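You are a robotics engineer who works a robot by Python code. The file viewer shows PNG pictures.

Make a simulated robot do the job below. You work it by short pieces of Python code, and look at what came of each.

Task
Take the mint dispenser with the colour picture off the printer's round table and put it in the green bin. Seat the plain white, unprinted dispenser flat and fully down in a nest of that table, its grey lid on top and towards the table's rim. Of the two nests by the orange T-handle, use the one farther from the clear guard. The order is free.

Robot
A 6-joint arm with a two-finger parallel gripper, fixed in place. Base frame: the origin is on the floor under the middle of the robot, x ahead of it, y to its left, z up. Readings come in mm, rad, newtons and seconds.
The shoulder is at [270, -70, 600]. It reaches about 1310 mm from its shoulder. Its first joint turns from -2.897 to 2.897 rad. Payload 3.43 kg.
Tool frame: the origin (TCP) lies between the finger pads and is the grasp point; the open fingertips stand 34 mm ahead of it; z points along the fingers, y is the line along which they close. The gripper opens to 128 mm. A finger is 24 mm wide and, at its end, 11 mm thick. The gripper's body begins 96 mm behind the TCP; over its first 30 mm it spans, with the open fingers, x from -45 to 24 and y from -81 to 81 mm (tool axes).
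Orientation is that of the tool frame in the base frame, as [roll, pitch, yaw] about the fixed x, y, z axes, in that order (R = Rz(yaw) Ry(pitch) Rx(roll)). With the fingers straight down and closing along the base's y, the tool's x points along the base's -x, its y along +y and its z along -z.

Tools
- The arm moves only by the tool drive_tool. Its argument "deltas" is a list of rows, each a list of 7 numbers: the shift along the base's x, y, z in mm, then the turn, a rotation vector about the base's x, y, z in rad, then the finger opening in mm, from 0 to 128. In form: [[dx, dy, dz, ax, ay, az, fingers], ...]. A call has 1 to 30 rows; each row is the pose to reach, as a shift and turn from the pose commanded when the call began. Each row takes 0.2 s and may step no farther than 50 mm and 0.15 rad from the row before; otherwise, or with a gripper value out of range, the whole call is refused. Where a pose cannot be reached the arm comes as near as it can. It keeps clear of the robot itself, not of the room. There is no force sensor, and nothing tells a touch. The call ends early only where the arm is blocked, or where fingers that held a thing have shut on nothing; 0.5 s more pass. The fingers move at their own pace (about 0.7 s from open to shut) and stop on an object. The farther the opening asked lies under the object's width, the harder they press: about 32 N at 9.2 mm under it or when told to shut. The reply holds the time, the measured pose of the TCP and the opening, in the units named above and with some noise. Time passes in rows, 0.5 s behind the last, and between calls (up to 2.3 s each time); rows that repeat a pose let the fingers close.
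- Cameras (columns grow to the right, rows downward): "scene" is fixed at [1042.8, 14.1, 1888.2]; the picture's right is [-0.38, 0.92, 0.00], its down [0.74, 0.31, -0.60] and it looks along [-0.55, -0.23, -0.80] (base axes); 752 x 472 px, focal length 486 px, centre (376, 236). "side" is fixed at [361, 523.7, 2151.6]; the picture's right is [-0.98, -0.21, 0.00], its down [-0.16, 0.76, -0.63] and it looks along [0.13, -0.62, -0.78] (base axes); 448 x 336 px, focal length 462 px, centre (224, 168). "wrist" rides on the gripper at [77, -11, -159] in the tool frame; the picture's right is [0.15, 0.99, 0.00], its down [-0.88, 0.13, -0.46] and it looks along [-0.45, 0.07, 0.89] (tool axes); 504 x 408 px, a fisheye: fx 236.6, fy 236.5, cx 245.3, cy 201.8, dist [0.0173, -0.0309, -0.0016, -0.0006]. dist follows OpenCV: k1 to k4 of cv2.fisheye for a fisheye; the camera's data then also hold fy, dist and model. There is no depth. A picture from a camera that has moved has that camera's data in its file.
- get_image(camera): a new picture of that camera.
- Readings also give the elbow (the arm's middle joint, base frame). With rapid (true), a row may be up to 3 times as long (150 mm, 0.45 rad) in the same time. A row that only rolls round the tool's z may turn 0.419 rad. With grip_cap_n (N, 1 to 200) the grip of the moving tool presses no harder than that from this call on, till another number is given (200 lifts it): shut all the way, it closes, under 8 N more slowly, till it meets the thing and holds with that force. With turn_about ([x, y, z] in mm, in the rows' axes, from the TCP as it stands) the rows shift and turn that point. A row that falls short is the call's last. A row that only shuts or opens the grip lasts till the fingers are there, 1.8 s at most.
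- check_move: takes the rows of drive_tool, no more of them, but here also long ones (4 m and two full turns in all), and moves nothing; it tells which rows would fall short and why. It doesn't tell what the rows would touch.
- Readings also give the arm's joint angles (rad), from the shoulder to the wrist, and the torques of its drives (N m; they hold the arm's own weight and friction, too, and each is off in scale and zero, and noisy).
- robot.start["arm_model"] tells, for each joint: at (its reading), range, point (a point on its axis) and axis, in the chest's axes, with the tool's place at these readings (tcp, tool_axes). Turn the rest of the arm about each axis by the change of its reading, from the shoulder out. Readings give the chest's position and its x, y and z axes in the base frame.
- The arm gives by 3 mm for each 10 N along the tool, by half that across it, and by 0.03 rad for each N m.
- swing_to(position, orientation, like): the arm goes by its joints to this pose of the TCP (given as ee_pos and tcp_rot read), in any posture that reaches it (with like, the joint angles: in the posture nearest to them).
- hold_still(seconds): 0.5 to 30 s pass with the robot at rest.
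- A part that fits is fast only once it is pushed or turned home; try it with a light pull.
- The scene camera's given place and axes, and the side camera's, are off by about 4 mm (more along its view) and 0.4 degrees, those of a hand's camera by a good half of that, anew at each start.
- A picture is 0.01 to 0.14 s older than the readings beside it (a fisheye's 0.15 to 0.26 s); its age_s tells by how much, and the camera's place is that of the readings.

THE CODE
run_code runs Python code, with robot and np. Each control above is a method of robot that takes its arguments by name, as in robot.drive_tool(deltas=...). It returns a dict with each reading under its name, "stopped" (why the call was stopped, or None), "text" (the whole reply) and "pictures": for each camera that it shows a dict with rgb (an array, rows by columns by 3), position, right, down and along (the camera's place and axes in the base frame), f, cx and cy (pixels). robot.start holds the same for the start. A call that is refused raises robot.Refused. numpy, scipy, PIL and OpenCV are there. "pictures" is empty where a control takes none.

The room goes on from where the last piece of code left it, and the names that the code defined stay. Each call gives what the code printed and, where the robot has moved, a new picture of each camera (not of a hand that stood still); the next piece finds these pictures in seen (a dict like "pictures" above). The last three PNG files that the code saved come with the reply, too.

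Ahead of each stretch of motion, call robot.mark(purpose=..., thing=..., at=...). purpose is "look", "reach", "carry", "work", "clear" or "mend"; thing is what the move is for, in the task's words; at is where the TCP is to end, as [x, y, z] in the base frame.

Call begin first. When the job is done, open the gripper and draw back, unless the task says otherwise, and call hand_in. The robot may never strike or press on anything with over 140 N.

Request:
begin()

```text
The code runs in /workdir/runs/start0.
time_s: 0.0
ee_pos: [877.8, -462.3, 926.0]
tcp_rot: [3.138, -0.001, -3.141]
gripper_width: 128.0
joint angles: [0.572, 0.342, 0.0, 1.206, 0.0, 1.593, -0.572]
joint torques: [1.64, -34.2, 0.02, -13.23, -0.63, -0.36, -0.33]
elbow: [468.3, -198.0, 1125.0]
chest position: [270.7, -0.5, 598.7]
chest axes: [[1.0, 0.0, -0.0018], [0.0, 1.0, 0.0018], [0.0018, -0.0018, 1.0]]
at 0 s; pictures: scene, wrist, side
```

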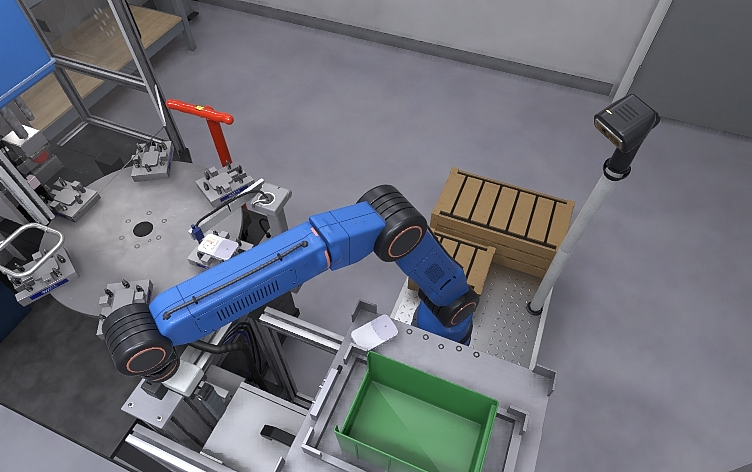

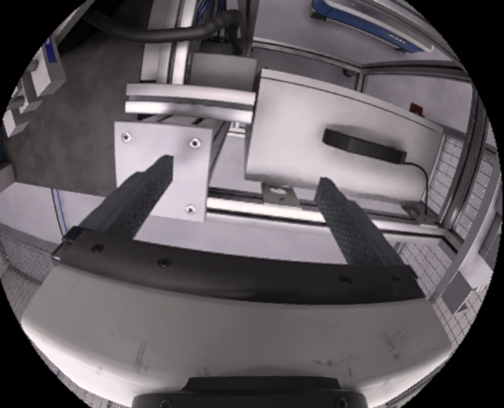

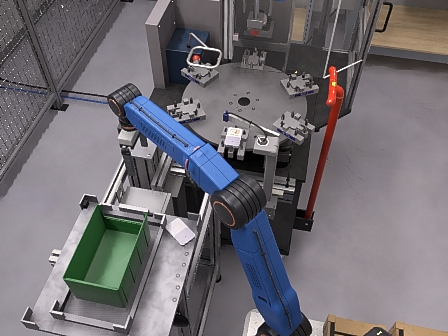

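```python
from PIL import Image
import cv2, json
print(robot.start.keys())
print(robot.start['arm_model'])
P=robot.start['pictures']
for k,v in P.items():
    print(k,{a:b for a,b in v.items() if a!='rgb'})
def crop(p,box,s,name):
    im=Image.fromarray(p['rgb'] if isinstance(p,dict) else p).crop(box)
    im=im.resize((im.width*s,im.height*s),Image.BICUBIC); im.save(name)
crop(P['scene'],(100,90,320,320),5,'a.png')
crop(P['side'],(160,40,360,190),6,'b.png')
crop(P['scene'],(300,280,560,472),4,'c.png')
```

```text
dict_keys(['stopped', 'text', 'time_s', 'ee_pos', 'tcp_rot', 'gripper_width', 'joint angles', 'joint torques', 'elbow', 'chest position', 'chest axes', 'pictures', 'arm_model'])
{'at': [0.57299, 0.34208, 0.0, 1.2055, -0.00035, 1.59279, -0.57299], 'range': [[-2.86234, 2.86234], [-1.46608, 2.05949], [0.0, 0.0], [0.03491, 2.56563], [-2.86234, 2.86234], [-2.00713, 2.00713], [-3.00197, 3.00197]], 'point': [[-0.8, -69.2, -163.2], [-1.1, -68.9, 1.8], [47.0, -99.8, 163.7], [194.8, -194.9, 526.6], [325.0, -278.8, 575.5], [603.5, -458.5, 584.0], [603.7, -458.7, 514.0]], 'axis': [[0.0018, -0.0018, -1.0], [0.5421, 0.8403, -0.0006], [0.0, 0.0, 0.0], [0.5421, 0.8403, -0.0006], [0.84, -0.5419, 0.0257], [0.5421, 0.8403, -0.0009], [0.0026, -0.0027, -1.0]], 'slides': [False, False, False, False, False, False, False], 'tcp': [604.1, -459.2, 333.0], 'tool_axes': [[-1.0, -0.0001, -0.0026], [-0.0001, 1.0, -0.0027], [0.0026, -0.0027, -1.0]]}
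scene {'position': array([1042.8,   14.1, 1888.2]), 'right': array([-0.3826,  0.9239,  0.    ]), 'down': array([ 0.7418,  0.3072, -0.5962]), 'along': array([-0.5508, -0.2281, -0.8028]), 'f': 486.2, 'cx': 376.0, 'cy': 236.0, 'age_s': 0.117}
wrist {'position': array([ 802.8, -474.4, 1085.4]), 'right': array([-1.469e-01,  9.891e-01, -2.000e-04]), 'down': array([0.8809, 0.1309, 0.455 ]), 'along': array([ 0.4501,  0.0666, -0.8905]), 'f': 236.6, 'cx': 245.3, 'cy': 201.8, 'fy': 236.5, 'dist': array([ 0.0173, -0.0309, -0.0016, -0.0006]), 'model': 'fisheye', 'age_s': 0.257}
side {'position': array([ 361. ,  523.7, 2151.6]), 'right': array([-0.9786, -0.2057,  0.    ]), 'down': array([-0.1595,  0.7586, -0.6317]), 'along': array([ 0.13  , -0.6182, -0.7752]), 'f': 461.6, 'cx': 224.0, 'cy': 168.0, 'age_s': 0.108}
at 0 s; pictures: a.png, b.png, c.png
```

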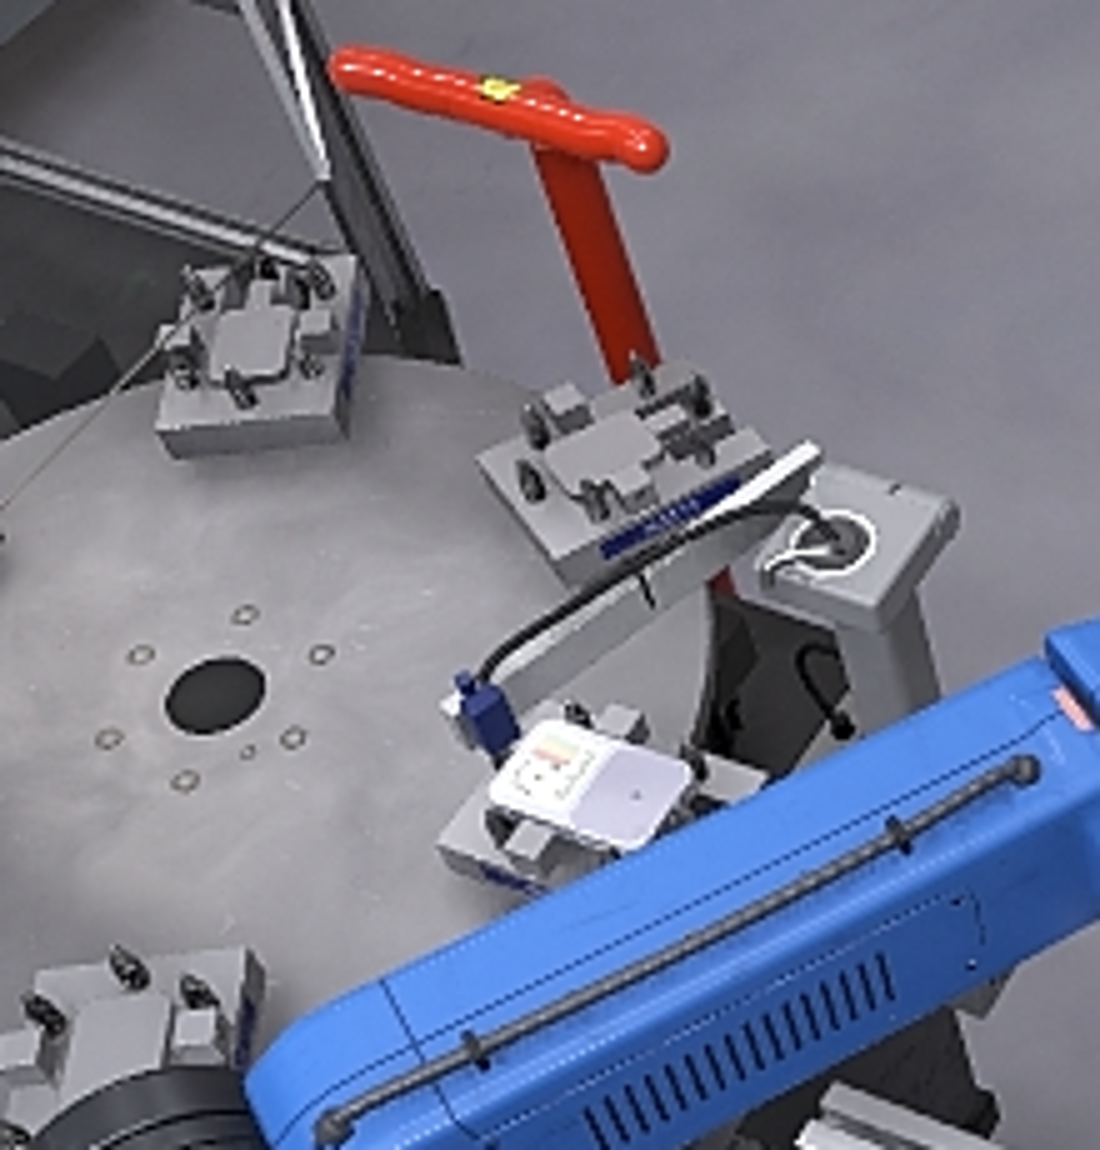

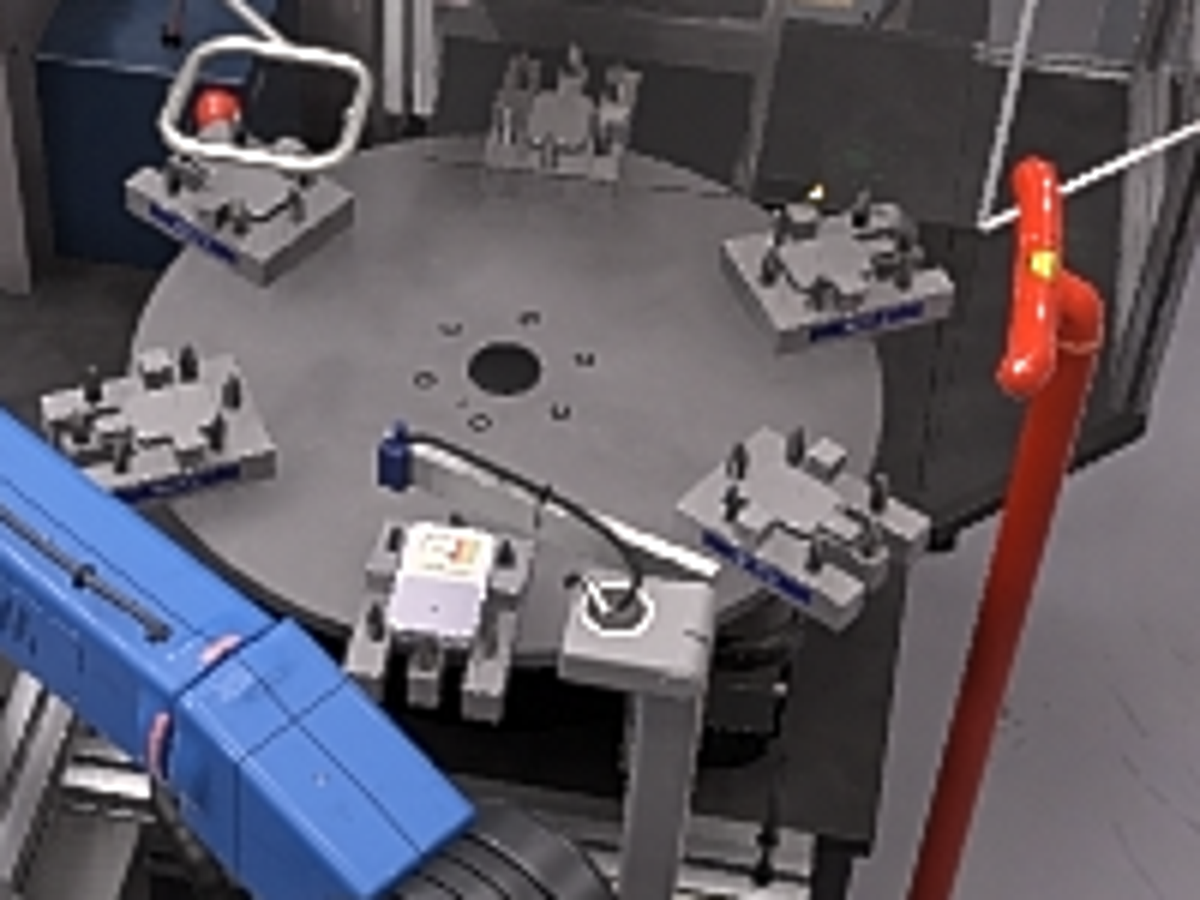

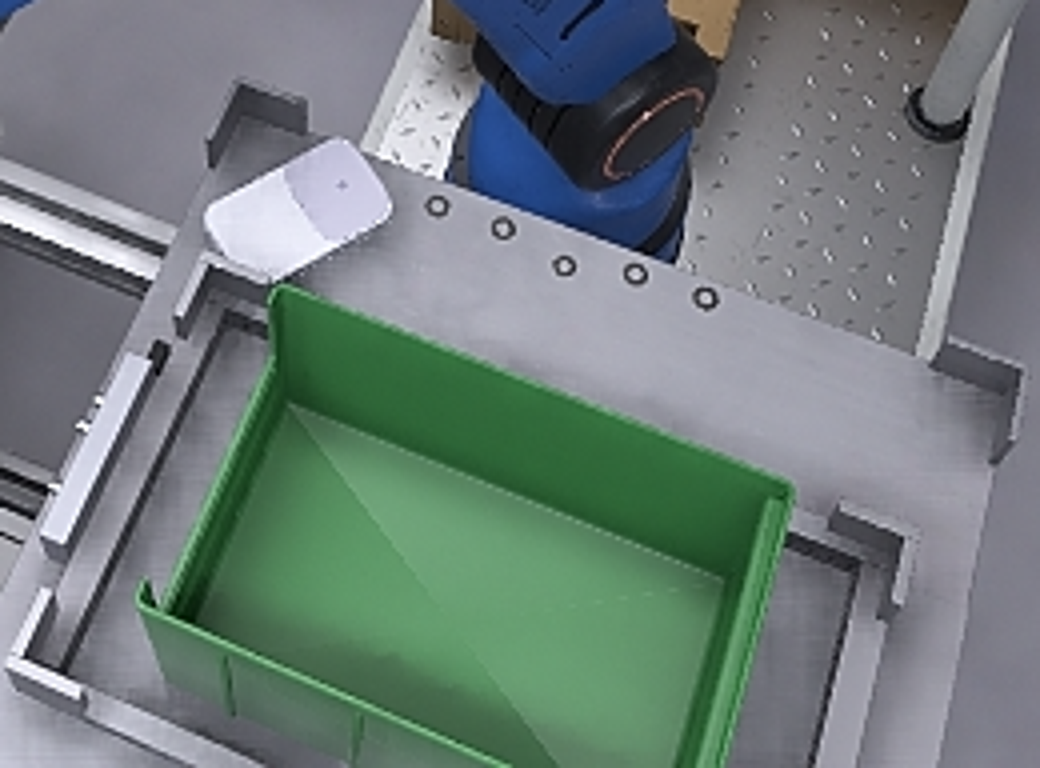

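```python
def avg(cam,n=8):
    ps=[robot.get_image(camera=cam)['pictures'][cam] for _ in range(n)]
    p=dict(ps[-1]); p['f32']=np.mean([q['rgb'].astype(float) for q in ps],0); p['rgb']=np.clip(p['f32']+.5,0,255).astype(np.uint8)
    return p
S0=avg('scene'); D0=avg('side')
from PIL import ImageDraw
def crop(p,box,s,name,grid=True,pts=None,gamma=1):
    a=p['rgb'] if isinstance(p,dict) else p
    if gamma!=1: a=(255*(a/255.)**gamma).astype(np.uint8)
    im=Image.fromarray(a).crop(box)
    im=im.resize((im.width*s,im.height*s),Image.BICUBIC)
    d=ImageDraw.Draw(im)
    if grid:
        st=10 if s>=5 else 20
        for u in range((box[0]//st+1)*st,box[2],st):
            x=(u-box[0]+.5)*s; d.line([x,0,x,8],fill='yellow'); d.text((x+2,8),str(u),fill='yellow')
        for v in range((box[1]//st+1)*st,box[3],st):
            y=(v-box[1]+.5)*s; d.line([0,y,8,y],fill='yellow'); d.text((10,y-5),str(v),fill='yellow')
    if pts is not None:
        for u,v in pts:
            x=(u-box[0]+.5)*s;y=(v-box[1]+.5)*s
            d.ellipse([x-2,y-2,x+2,y+2],fill='red')
    im.save(name)
def ray(p,uv):
    x=(uv[0]-p['cx'])/p['f']; y=(uv[1]-p['cy'])/p.get('fy',p['f'])
    if p.get('model')=='fisheye':
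        td=np.hypot(x,y); t=td; k=p['dist']
        for _ in range(20):
            t-=(t*(1+k[0]*t**2+k[1]*t**4+k[2]*t**6+k[3]*t**8)-td)/(1+3*k[0]*t**2+5*k[1]*t**4+7*k[2]*t**6+9*k[3]*t**8)
        c=np.array([x/td*np.sin(t),y/td*np.sin(t),np.cos(t)])
    else: c=np.array([x,y,1.])
    d=c[0]*p['right']+c[1]*p['down']+c[2]*p['along']
    return np.array(p['position'],float),d/np.linalg.norm(d)
def proj(p,X):
    d=np.array(X,float)-p['position']; c=np.array([d@p['right'],d@p['down'],d@p['along']])
    if p.get('model')=='fisheye':
        r=np.hypot(c[0],c[1]); t=np.arctan2(r,c[2]); k=p['dist']
        td=t*(1+k[0]*t**2+k[1]*t**4+k[2]*t**6+k[3]*t**8)
        return np.array([p['cx']+p['f']*td*c[0]/r,p['cy']+p['fy']*td*c[1]/r])
    return np.array([p['cx']+p['f']*c[0]/c[2],p['cy']+p['f']*c[1]/c[2]])
def tri(*obs):
    A=np.zeros((3,3));b=np.zeros(3);rs=[ray(p,uv) for p,uv in obs]
    for o,d in rs:
        M=np.eye(3)-np.outer(d,d);A+=M;b+=M@o
    X=np.linalg.solve(A,b)
    return X.round(1),[round(float(np.linalg.norm(np.cross(X-o,d))),1) for o,d in rs]
def onz(p,uv,z):
    o,d=ray(p,uv); return o+d*(z-o[2])/d[2]
crop(S0,(175,150,295,280),9,'a.png')
crop(D0,(210,100,320,170),11,'b.png')
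crop(S0,(335,295,415,365),12,'c.png')
```

```text
at 0 s; pictures: a.png, b.png, c.png
```

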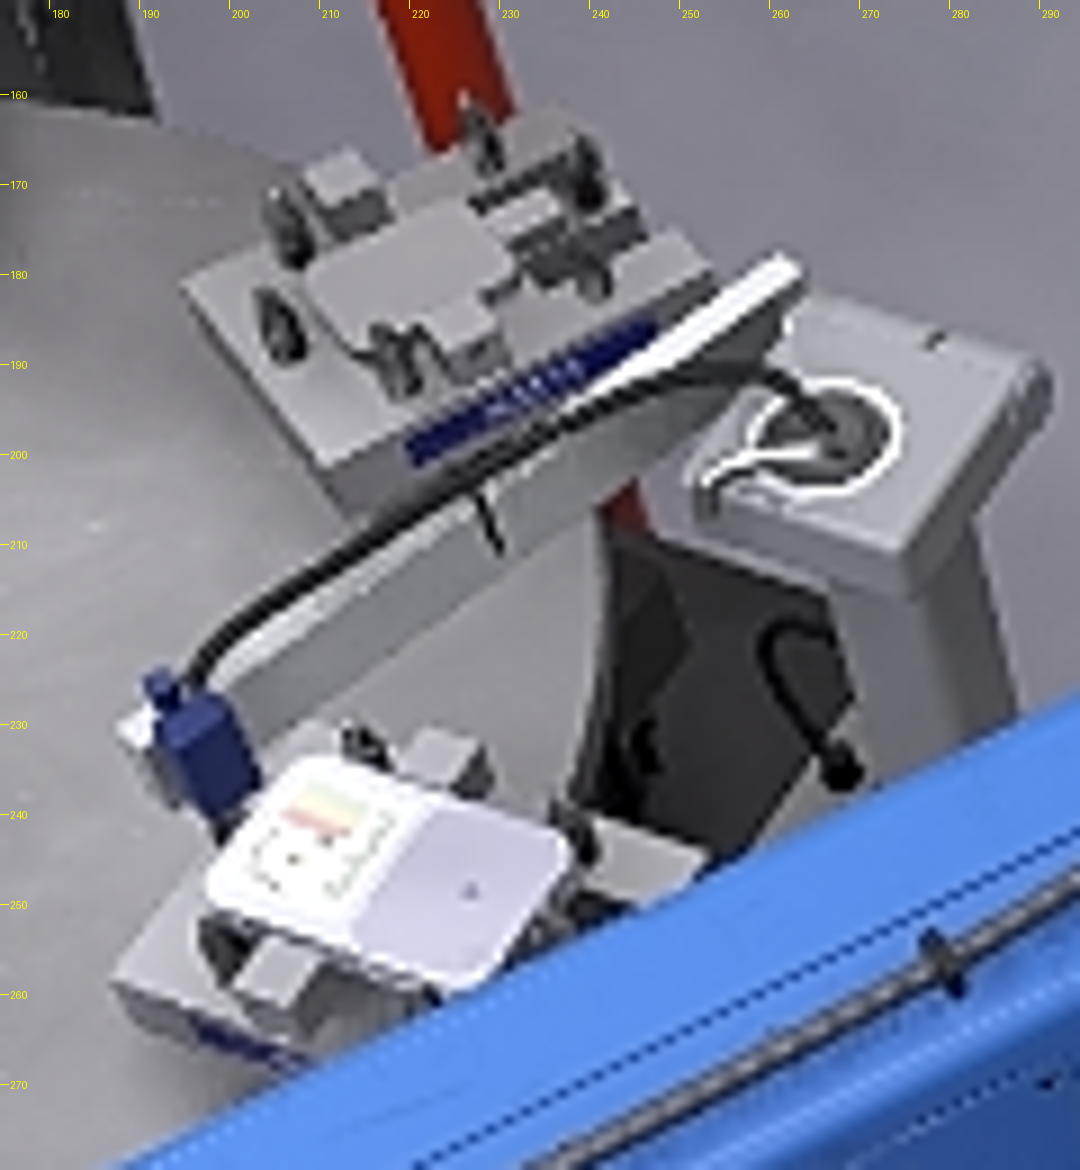

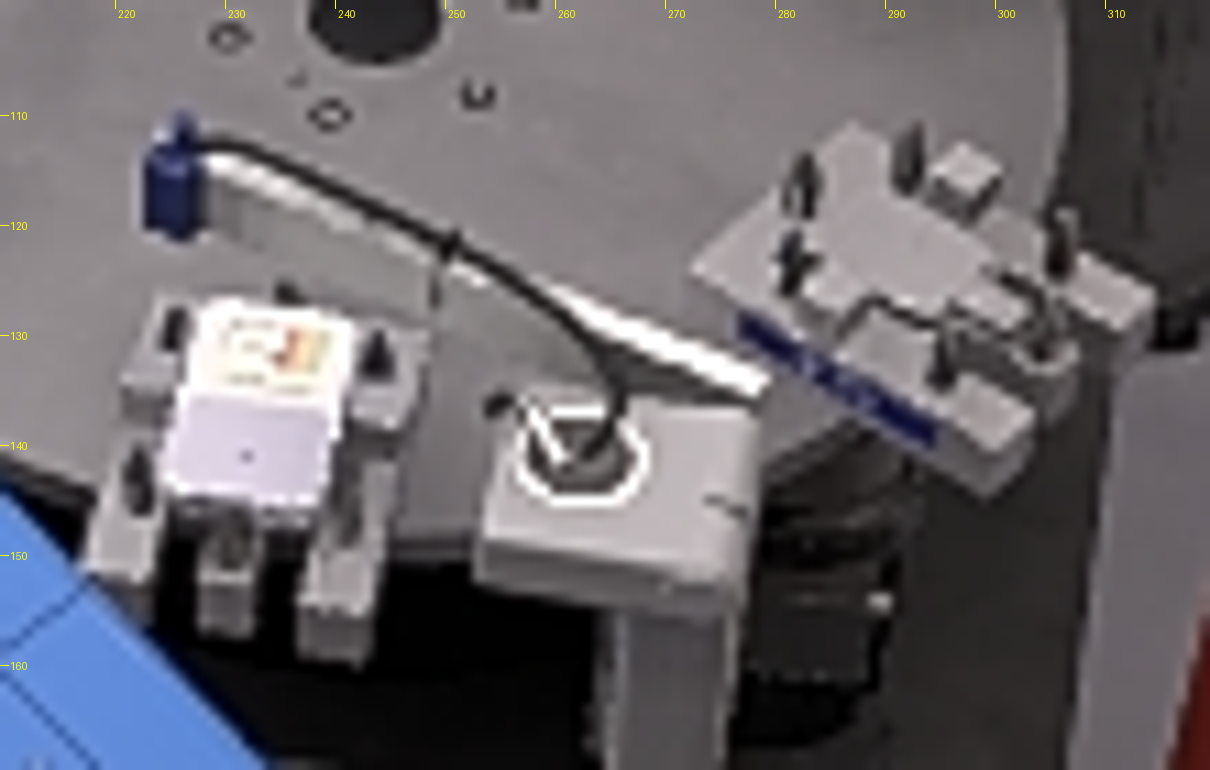

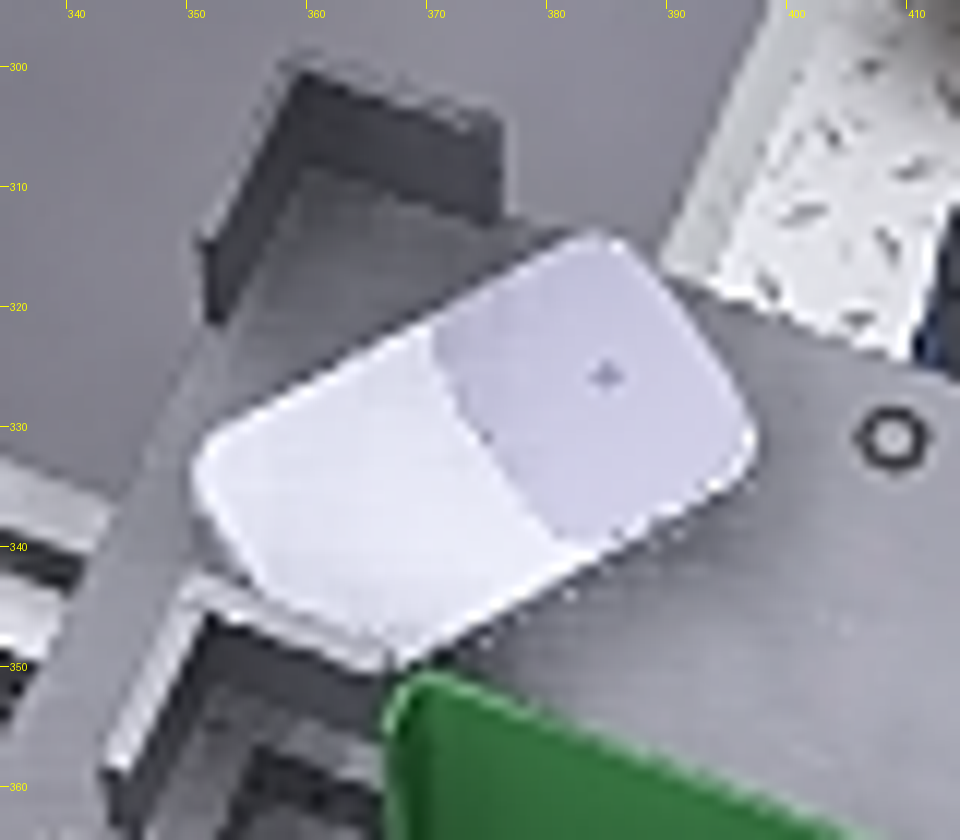

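```python
crop(D0,(145,195,225,265),12,'a.png')
crop(D0,(10,170,230,336),5,'b.png')
crop(S0,(0,0,376,400),3,'c.png')
```

```text
at 0 s; pictures: a.png, b.png, c.png
```

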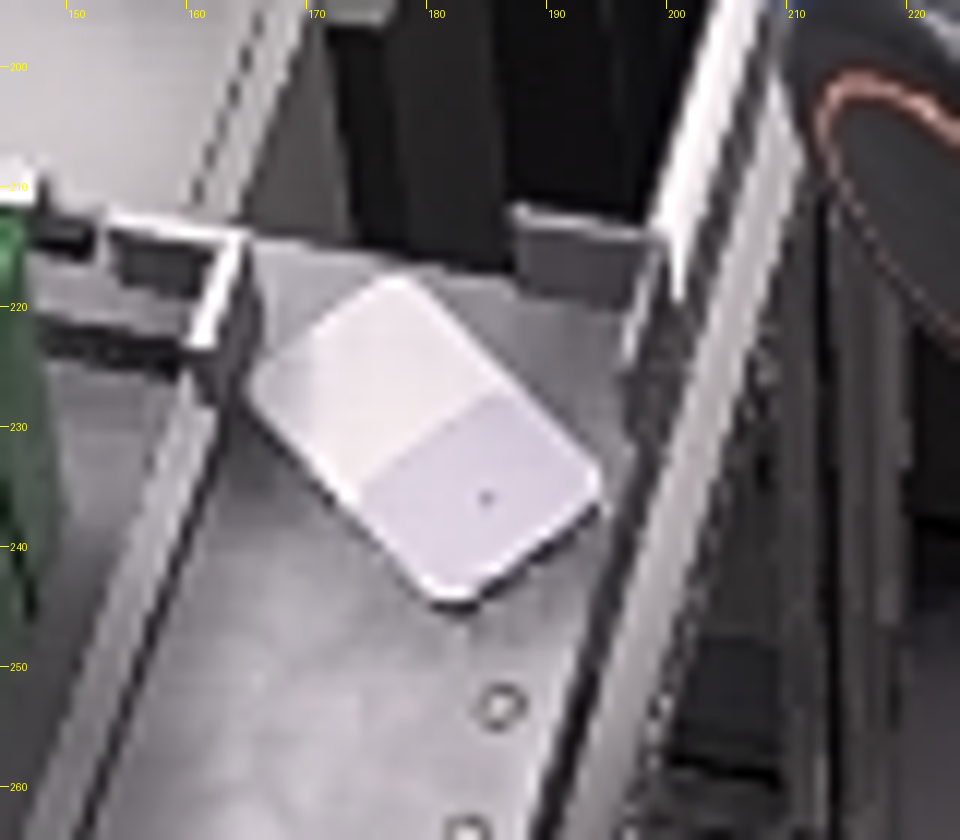

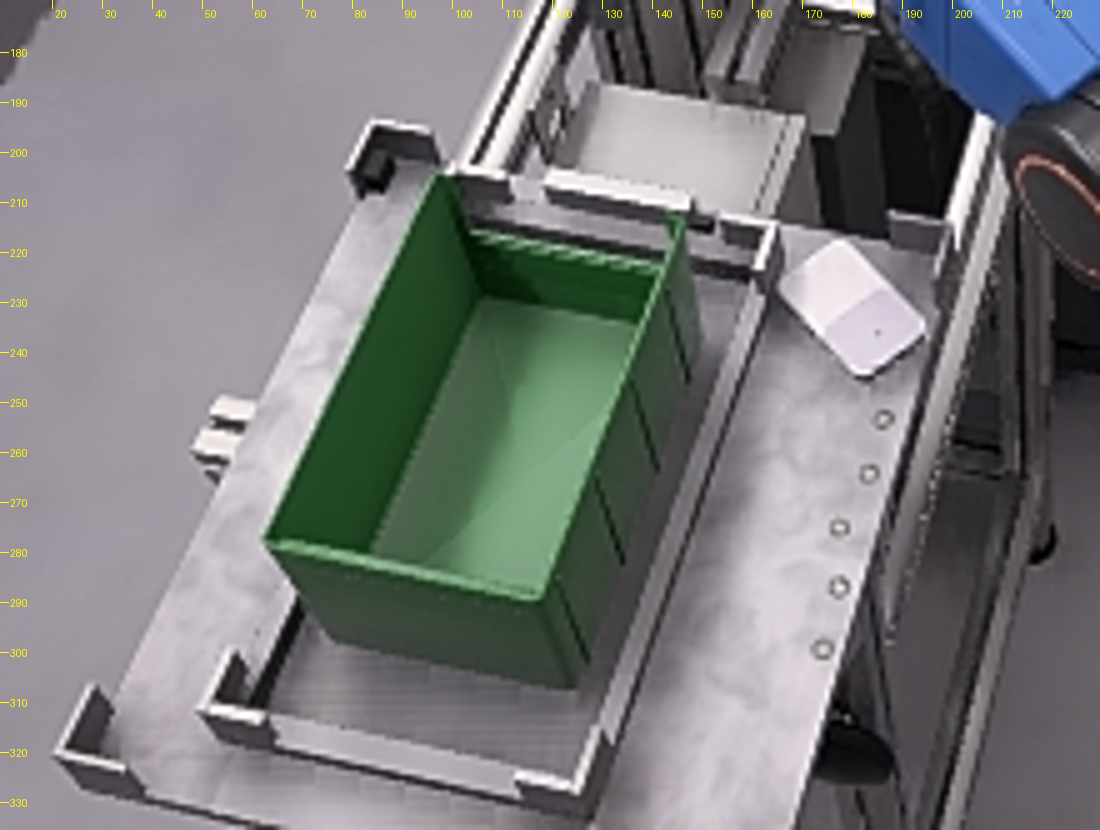

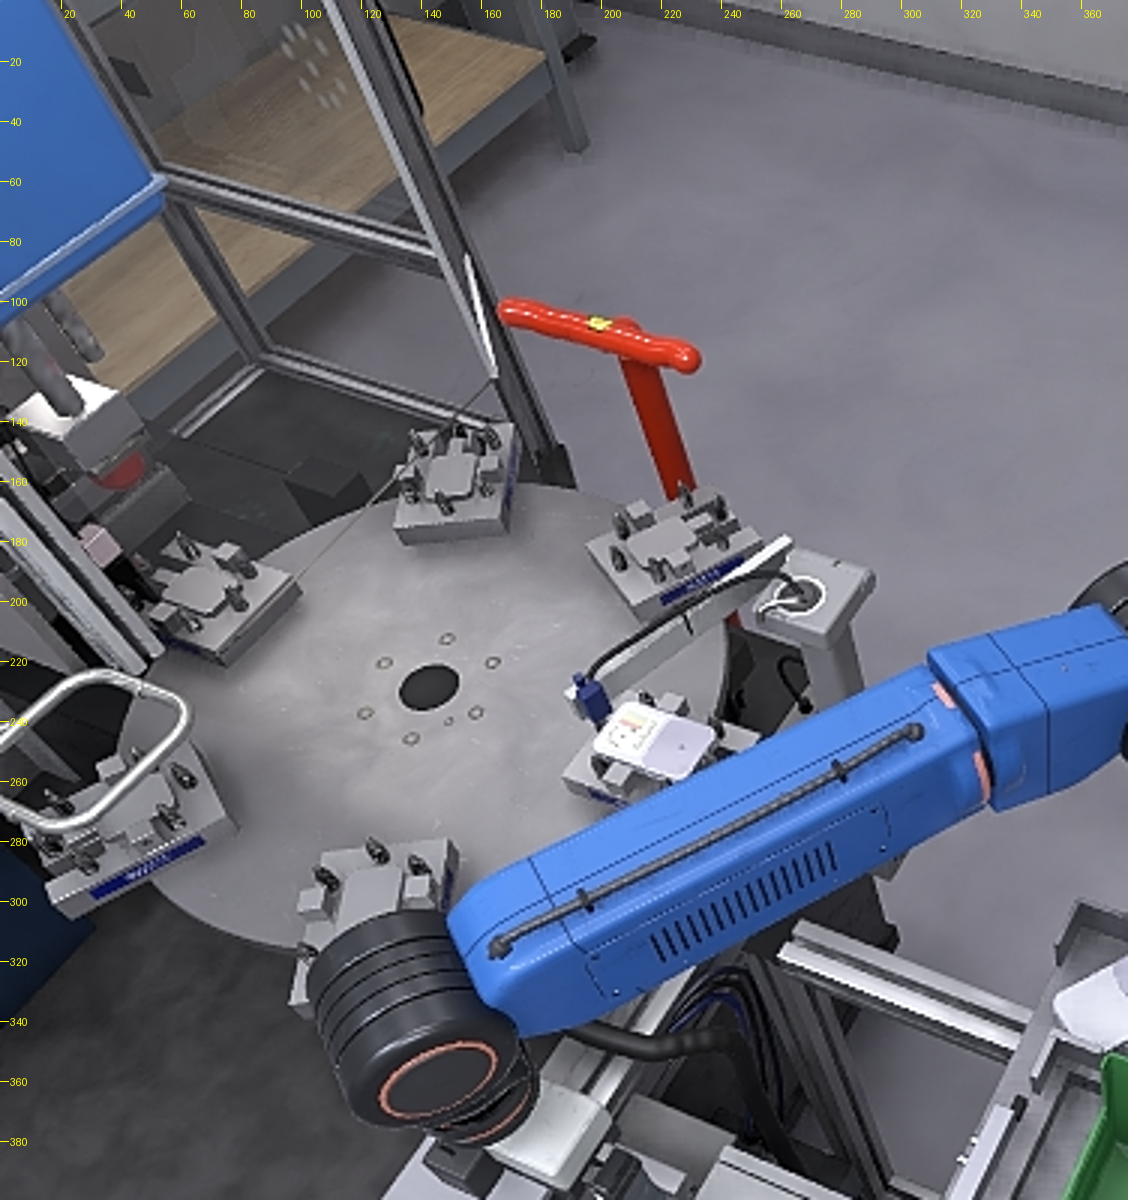

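```python
def c2p(box,s): return lambda x,y:(box[0]+x/s-.5,box[1]+y/s-.5)
sa=c2p((175,150),9); db=c2p((210,100),11); sc=c2p((335,295),12); da=c2p((145,195),12); dbin=c2p((10,170),5); sbin=c2p((300,280),4); sA=c2p((100,90),5); dB=c2p((160,40),6)
pairs={
'printed dot':(sa(471,891),db(247,456)),
'printed mid R(-x)':(sa(438,795),db(345,420)),
'printed mid L(+x)':(sa(345,948),db(175,395)),
'sensor top':(sa(160,680),db(183,120)),
'nestT corner inner near':(sa(323,468),db(692,266)),
'nestT corner inner far':(sa(180,285),db(853,122)),
'nestT corner outer near':(sa(712,268),db(1000,452)),
'bar end':(sa(792,262),db(765,385)),
'post corner':(sa(900,552),db(480,535)),
'plain dot':(sc(606,375),da(487,497)),
'plain mid 1':(sc(425,325),da(518,382)),
'plain mid 2':(sc(575,565),da(350,503)),
'ring1':(sc(893,438),da(501,706)),
'ring2':(sbin(503,229),dbin(870,473)),
'ring3':(sbin(565,266),dbin(840,527)),
'ring4':(sbin(636,274),dbin(839,586)),
'ring5':(sbin(706,298),dbin(823,649)),
'brk outer corner top':(sc(295,62),da(660,232)),
'brk outer end -y side':(sc(198,238),da(515,208)),
'brk outer end -x side':(sc(503,115),da(628,358)),
'brk inner corner':(sc(198,590),da(238,240)),
'brk inner end':(sc(380,660),da(203,340)),
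'bin corner 1':(sbin(278,290),dbin(680,215)),
'bin corner 2':(sbin(790,487),dbin(540,597)),
'bin corner 3':(sbin(142,603),dbin(440,175)),
'table centre':(sA(216,696),dB(505,369)),
'T end1':(sA(345,68),dB(1035,175)),
'T end2':(sA(645,148),dB(1022,372)),
}
for k,(a,b) in pairs.items(): print(k,tri((S0,a),(D0,b)))
```

```text
printed dot (array([ 562.2, -570.2,  939.3]), [0.1, 0.1])
printed mid R(-x) (array([ 535. , -599.9,  931.9]), [0.5, 0.5])
printed mid L(+x) (array([ 590.4, -590.8,  939.9]), [0.5, 0.5])
sensor top (array([ 591.7, -609. , 1046.4]), [0.1, 0.1])
nestT corner inner near (array([ 435.2, -711.3,  912.3]), [0.7, 0.7])
nestT corner inner far (array([ 389.9, -793.1,  912.1]), [0.7, 0.7])
nestT corner outer near (array([ 323.3, -646.3,  913.4]), [0.3, 0.3])
bar end (array([ 399.3, -548.7, 1030.2]), [0.4, 0.4])
post corner (array([ 474. , -474. , 1026.7]), [0.5, 0.5])
plain dot (array([ 618.7, -141.8,  969.4]), [0.7, 0.7])
plain mid 1 (array([ 620.4, -175.6,  967.5]), [1.6, 1.6])
plain mid 2 (array([ 652. , -134.3,  966.8]), [1.1, 1.1])
ring1 (array([603.7, -94. , 954.8]), [1.1, 1.1])
ring2 (array([602.7, -58.5, 954.9]), [1.5, 1.5])
ring3 (array([610.4, -22.4, 955.6]), [1.4, 1.4])
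ring4 (array([601.2,  12.4, 956.8]), [1.4, 1.4])
ring5 (array([600. ,  49. , 956.4]), [1.3, 1.3])
brk outer corner top (array([ 592.1, -212.2,  989.2]), [1.9, 1.9])
brk outer end -y side (array([ 629.6, -213.5,  987.5]), [1.2, 1.2])
brk outer end -x side (array([ 590.1, -173.2,  992.7]), [1.3, 1.3])
brk inner corner (array([ 692.4, -184.7,  996.7]), [0.9, 0.9])
brk inner end (array([ 692.3, -152.9,  998.4]), [1.8, 1.8])
bin corner 1 (array([ 724.1, -132.4, 1073.3]), [1.8, 1.8])
bin corner 2 (array([ 722.1,   98.7, 1072.8]), [2.0, 2.0])
bin corner 3 (array([ 867. , -131.7, 1070.5]), [2.2, 2.2])
table centre (array([ 566.8, -836.5,  889.8]), [0.3, 0.3])
T end1 (array([ 247.1, -938. , 1025.5]), [0.2, 0.2])
T end2 (array([ 244.2, -744.7, 1030.1]), [0.9, 0.9])
at 0 s; pictures: none, as the robot has not moved
```

```python
def projN(p,X):
    d=X-p['position']; c=np.stack([d@p['right'],d@p['down'],d@p['along']],-1)
    if p.get('model')=='fisheye':
        r=np.hypot(c[...,0],c[...,1])+1e-9; t=np.arctan2(r,c[...,2]); k=p['dist']
        td=t*(1+k[0]*t**2+k[1]*t**4+k[2]*t**6+k[3]*t**8)
        return np.stack([p['cx']+p['f']*td*c[...,0]/r,p['cy']+p['fy']*td*c[...,1]/r],-1)
    return np.stack([p['cx']+p['f']*c[...,0]/c[...,2],p['cy']+p['f']*c[...,1]/c[...,2]],-1)
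def ortho(p,c,z,half=80,s=6,ang=0,gamma=1,pts=None):
    n=int(2*half*s); g=(np.arange(n)+.5)/s-half
    U,V=np.meshgrid(g,-g); ca,sn=np.cos(ang),np.sin(ang)
    X=np.stack([c[0]+ca*U-sn*V,c[1]+sn*U+ca*V,np.full_like(U,z)],-1)
    uv=projN(p,X).astype(np.float32)
    a=cv2.remap(p['rgb'],uv[...,0],uv[...,1],cv2.INTER_CUBIC)
    if gamma!=1: a=(255*(a/255.)**gamma).astype(np.uint8)
    im=Image.fromarray(a); d=ImageDraw.Draw(im)
    for t in range(-(half//10)*10,half+1,10):
        x=(t+half)*s; d.line([x,0,x,8],fill='yellow'); d.text((x+2,8),str(t),fill='yellow')
        y=(half-t)*s; d.line([0,y,8,y],fill='yellow'); d.text((10,y-5),str(t),fill='yellow')
        for t2 in range(-(half//10)*10,half+1,10):
            y=(half-t2)*s; d.rectangle([x-.5,y-.5,x+.5,y+.5],fill='cyan' if t==0 or t2==0 else 'lime')
    if pts is not None:
        for u,v in pts:
            x=(u+half)*s;y=(half-v)*s; d.ellipse([x-2,y-2,x+2,y+2],fill='red')
    return im
def hcat(ims,name):
    W=sum(i.width for i in ims);H=max(i.height for i in ims);o=Image.new('RGB',(W,H));x=0
    for i in ims:o.paste(i,(x,0));x+=i.width
    o.save(name)
hcat([ortho(p,(562,-590),939,80,5) for p in (S0,D0)],'a.png')
hcat([ortho(p,(636,-155),968,80,5) for p in (S0,D0)],'b.png')
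hcat([ortho(p,(355,-715),925,80,5,ang=np.radians(60.5)) for p in (S0,D0)],'c.png')
```

```text
at 0 s; pictures: a.png, b.png, c.png
```

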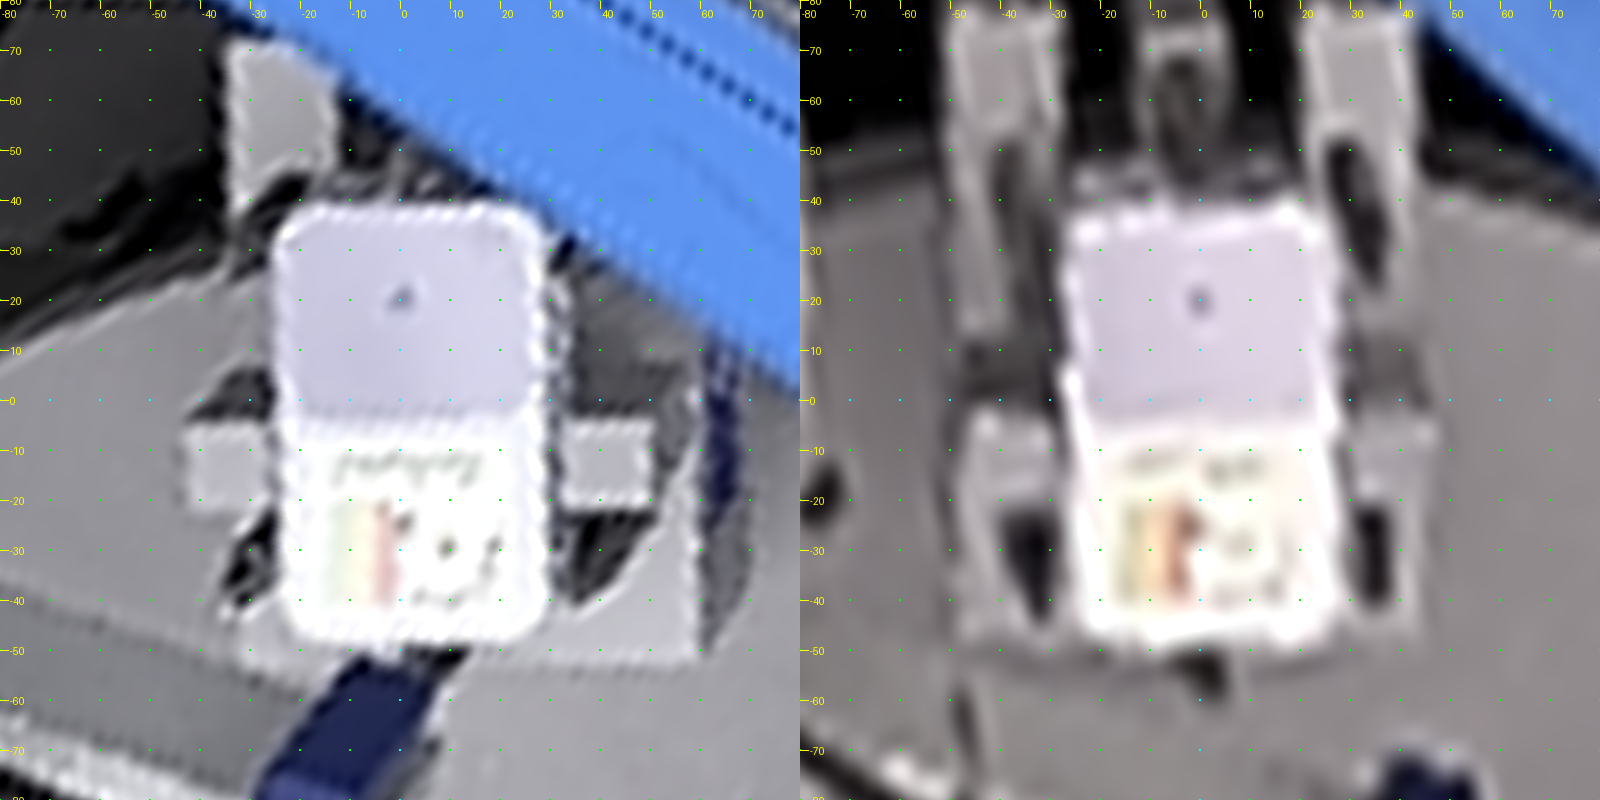

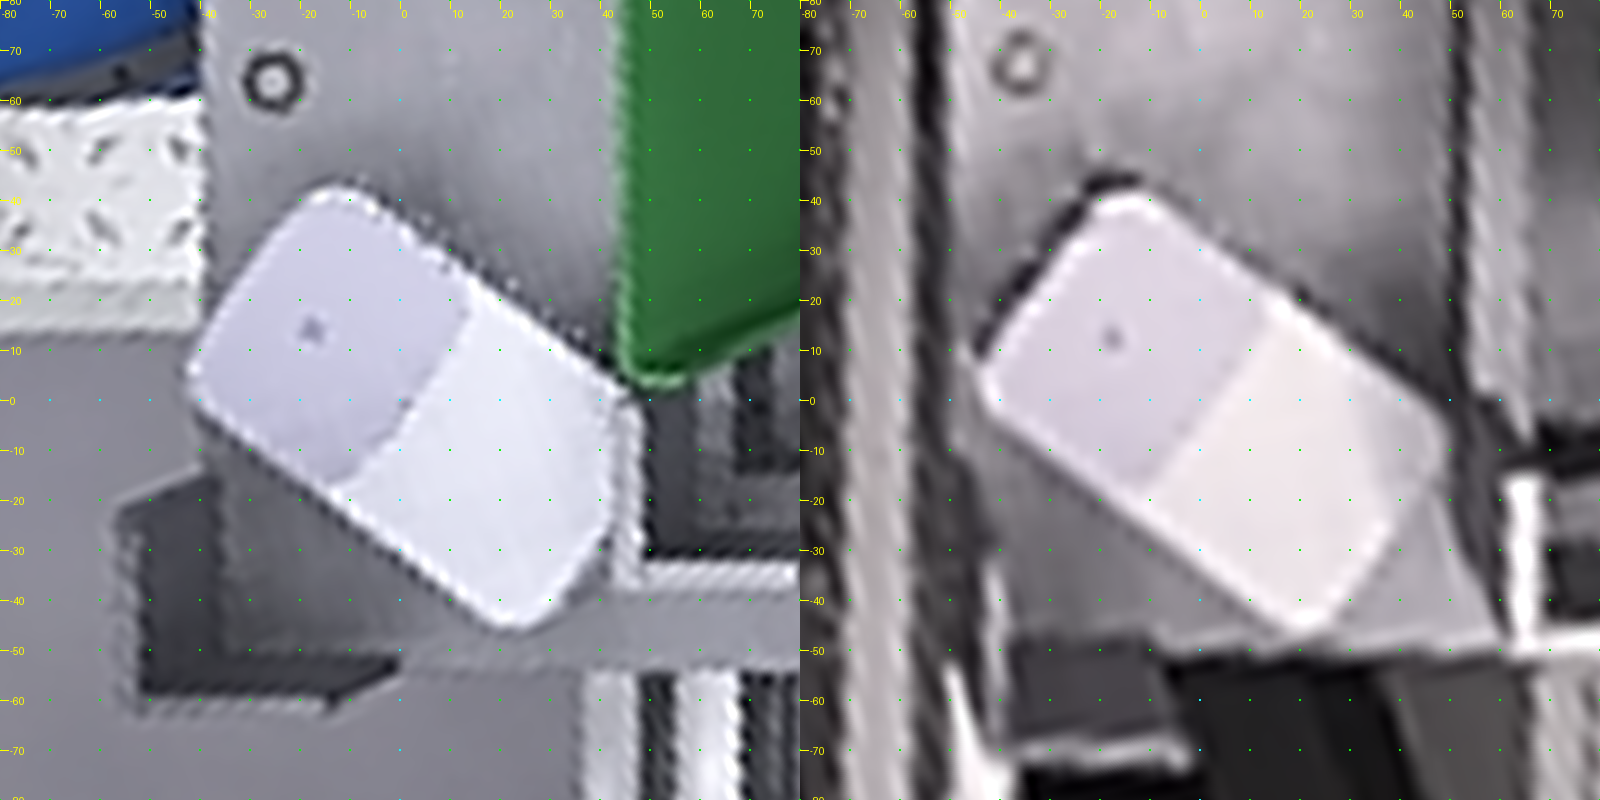

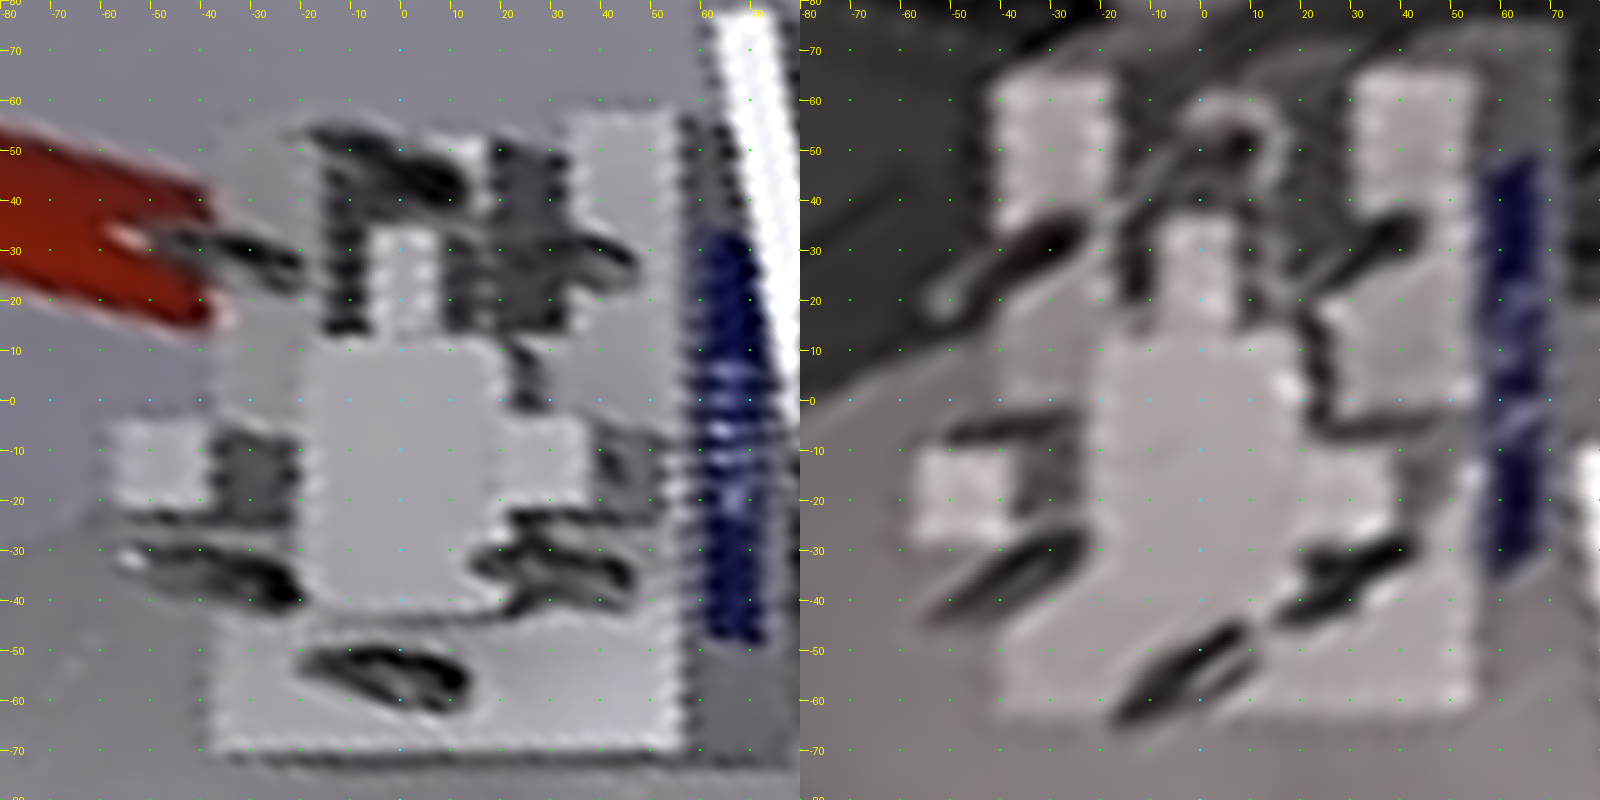

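```python
from scipy.spatial.transform import Rotation as Rot
W0=avg('wrist',6)
r=robot.get_image(camera='wrist'); print({k:v for k,v in r.items() if k not in('pictures',)})
R0=Rot.from_euler('xyz',robot.start['tcp_rot']).as_matrix(); p0=np.array(robot.start['ee_pos'])
pts=[proj(W0,p0+R0@np.array([x,y,z])) for x in(-12,12) for y in(-75,-64,64,75) for z in (34,0,-50,-96)]
crop(W0,(30,120,230,300),5,'a.png',pts=pts,gamma=.7)
crop(W0,(280,140,480,320),5,'b.png',pts=pts,gamma=.7)
crop(D0,(95,75,185,185),9,'c.png',gamma=.7)
```

```text
{'stopped': None, 'text': 'taken', 'taken': ''}
at 0 s; pictures: a.png, b.png, c.png
```

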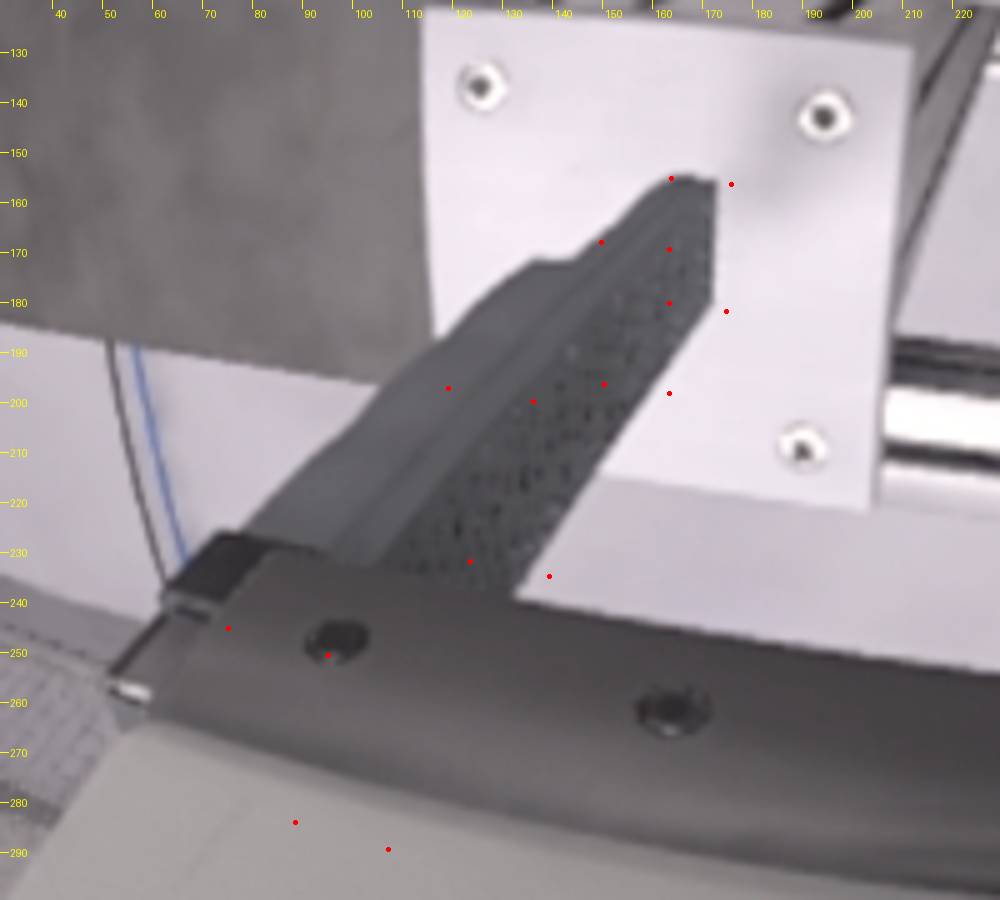

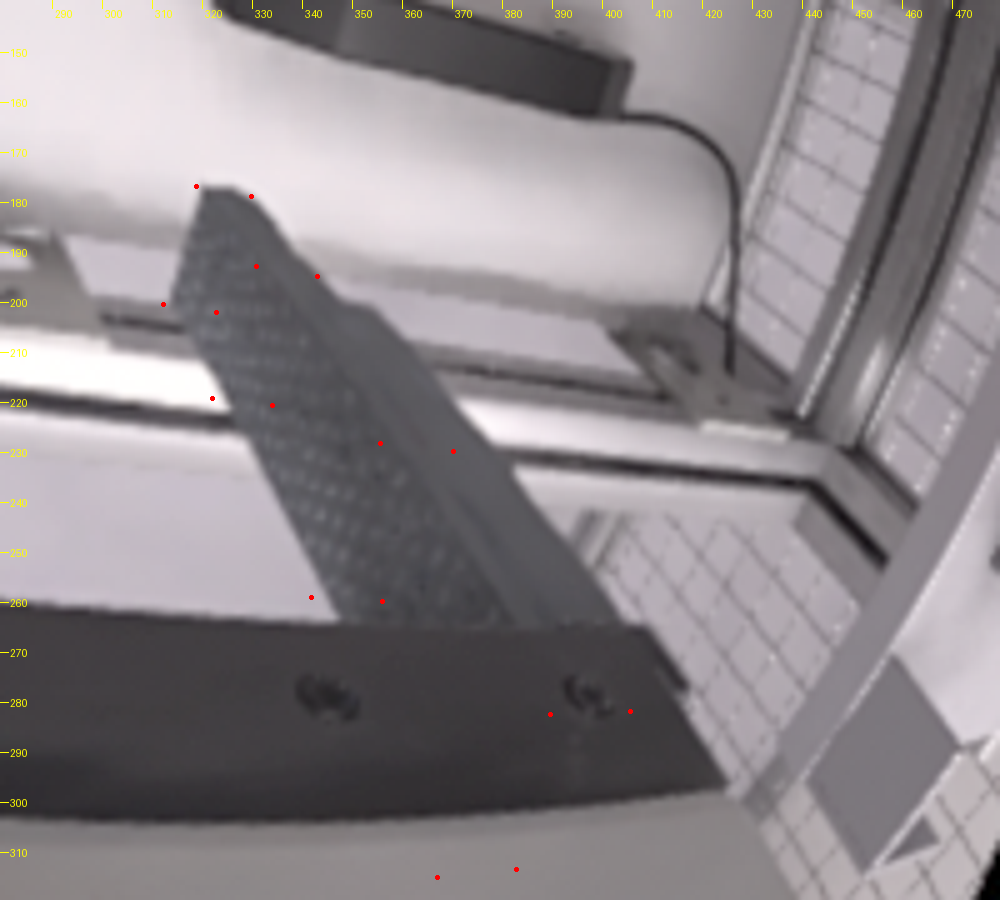

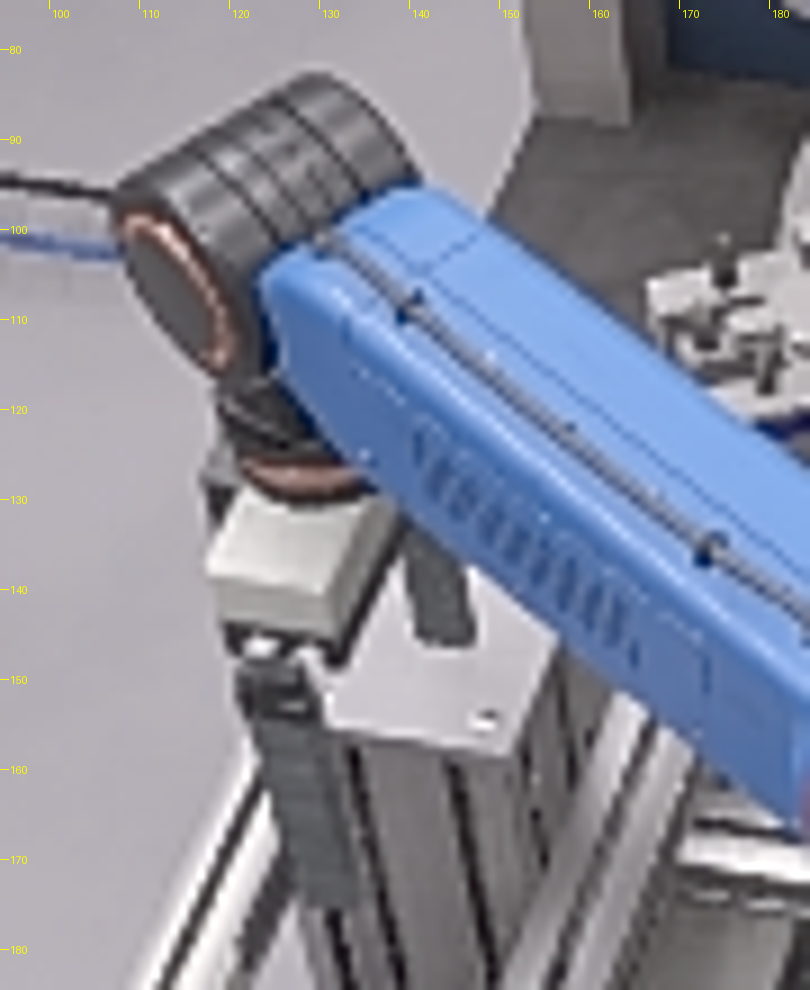

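```python
wa=c2p((30,120),5); wb=c2p((280,140),5)
def tool_on_x(uv,x=12):
    o,d=ray(W0,uv); o=R0.T@(o-p0); d=R0.T@d; return (o+d*(x-o[0])/d[0]).round(1)
for q in [(717,180),(670,177),(575,258),(535,258),(435,340),(350,425),(245,525),(378,565)]: print('L',q,tool_on_x(wa(*q)))
for q in [(203,186),(245,193),(338,300),(370,305),(510,462),(622,627),(520,627)]: print('R',q,tool_on_x(wb(*q)))
print(tool_on_x(wa(714,303),-12),tool_on_x(wb(172,303),-12))
hcat([ortho(p,(500,-560),1030,130,3) for p in (S0,D0)],'a.png')
hcat([ortho(p,(500,-560),1003,130,3) for p in (S0,D0)],'b.png')
hcat([ortho(p,(720,-350),940,260,1.5) for p in (S0,D0)],'c.png')
```

```text
L (717, 180) [ 12.  -67.1  35.9]
L (670, 177) [ 12.  -75.6  34.7]
L (575, 258) [ 12.  -76.3  -7.4]
L (535, 258) [ 12.  -82.   -9.1]
L (435, 340) [ 12.  -83.  -38.6]
L (350, 425) [ 12.  -82.2 -61. ]
L (245, 525) [ 12.  -82.8 -81.7]
L (378, 565) [ 12.  -65.9 -83.2]
R (203, 186) [12.  65.5 34.9]
R (245, 193) [12.  74.  35.2]
R (338, 300) [12.  75.2 -8.3]
R (370, 305) [12.  81.  -8.2]
R (510, 462) [ 12.   83.6 -51.1]
R (622, 627) [ 12.   82.  -83.2]
R (520, 627) [ 12.   66.9 -83.4]
[-12.  -67.3  36.8] [-12.   66.1  35.2]
at 0 s; pictures: a.png, b.png, c.png
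```

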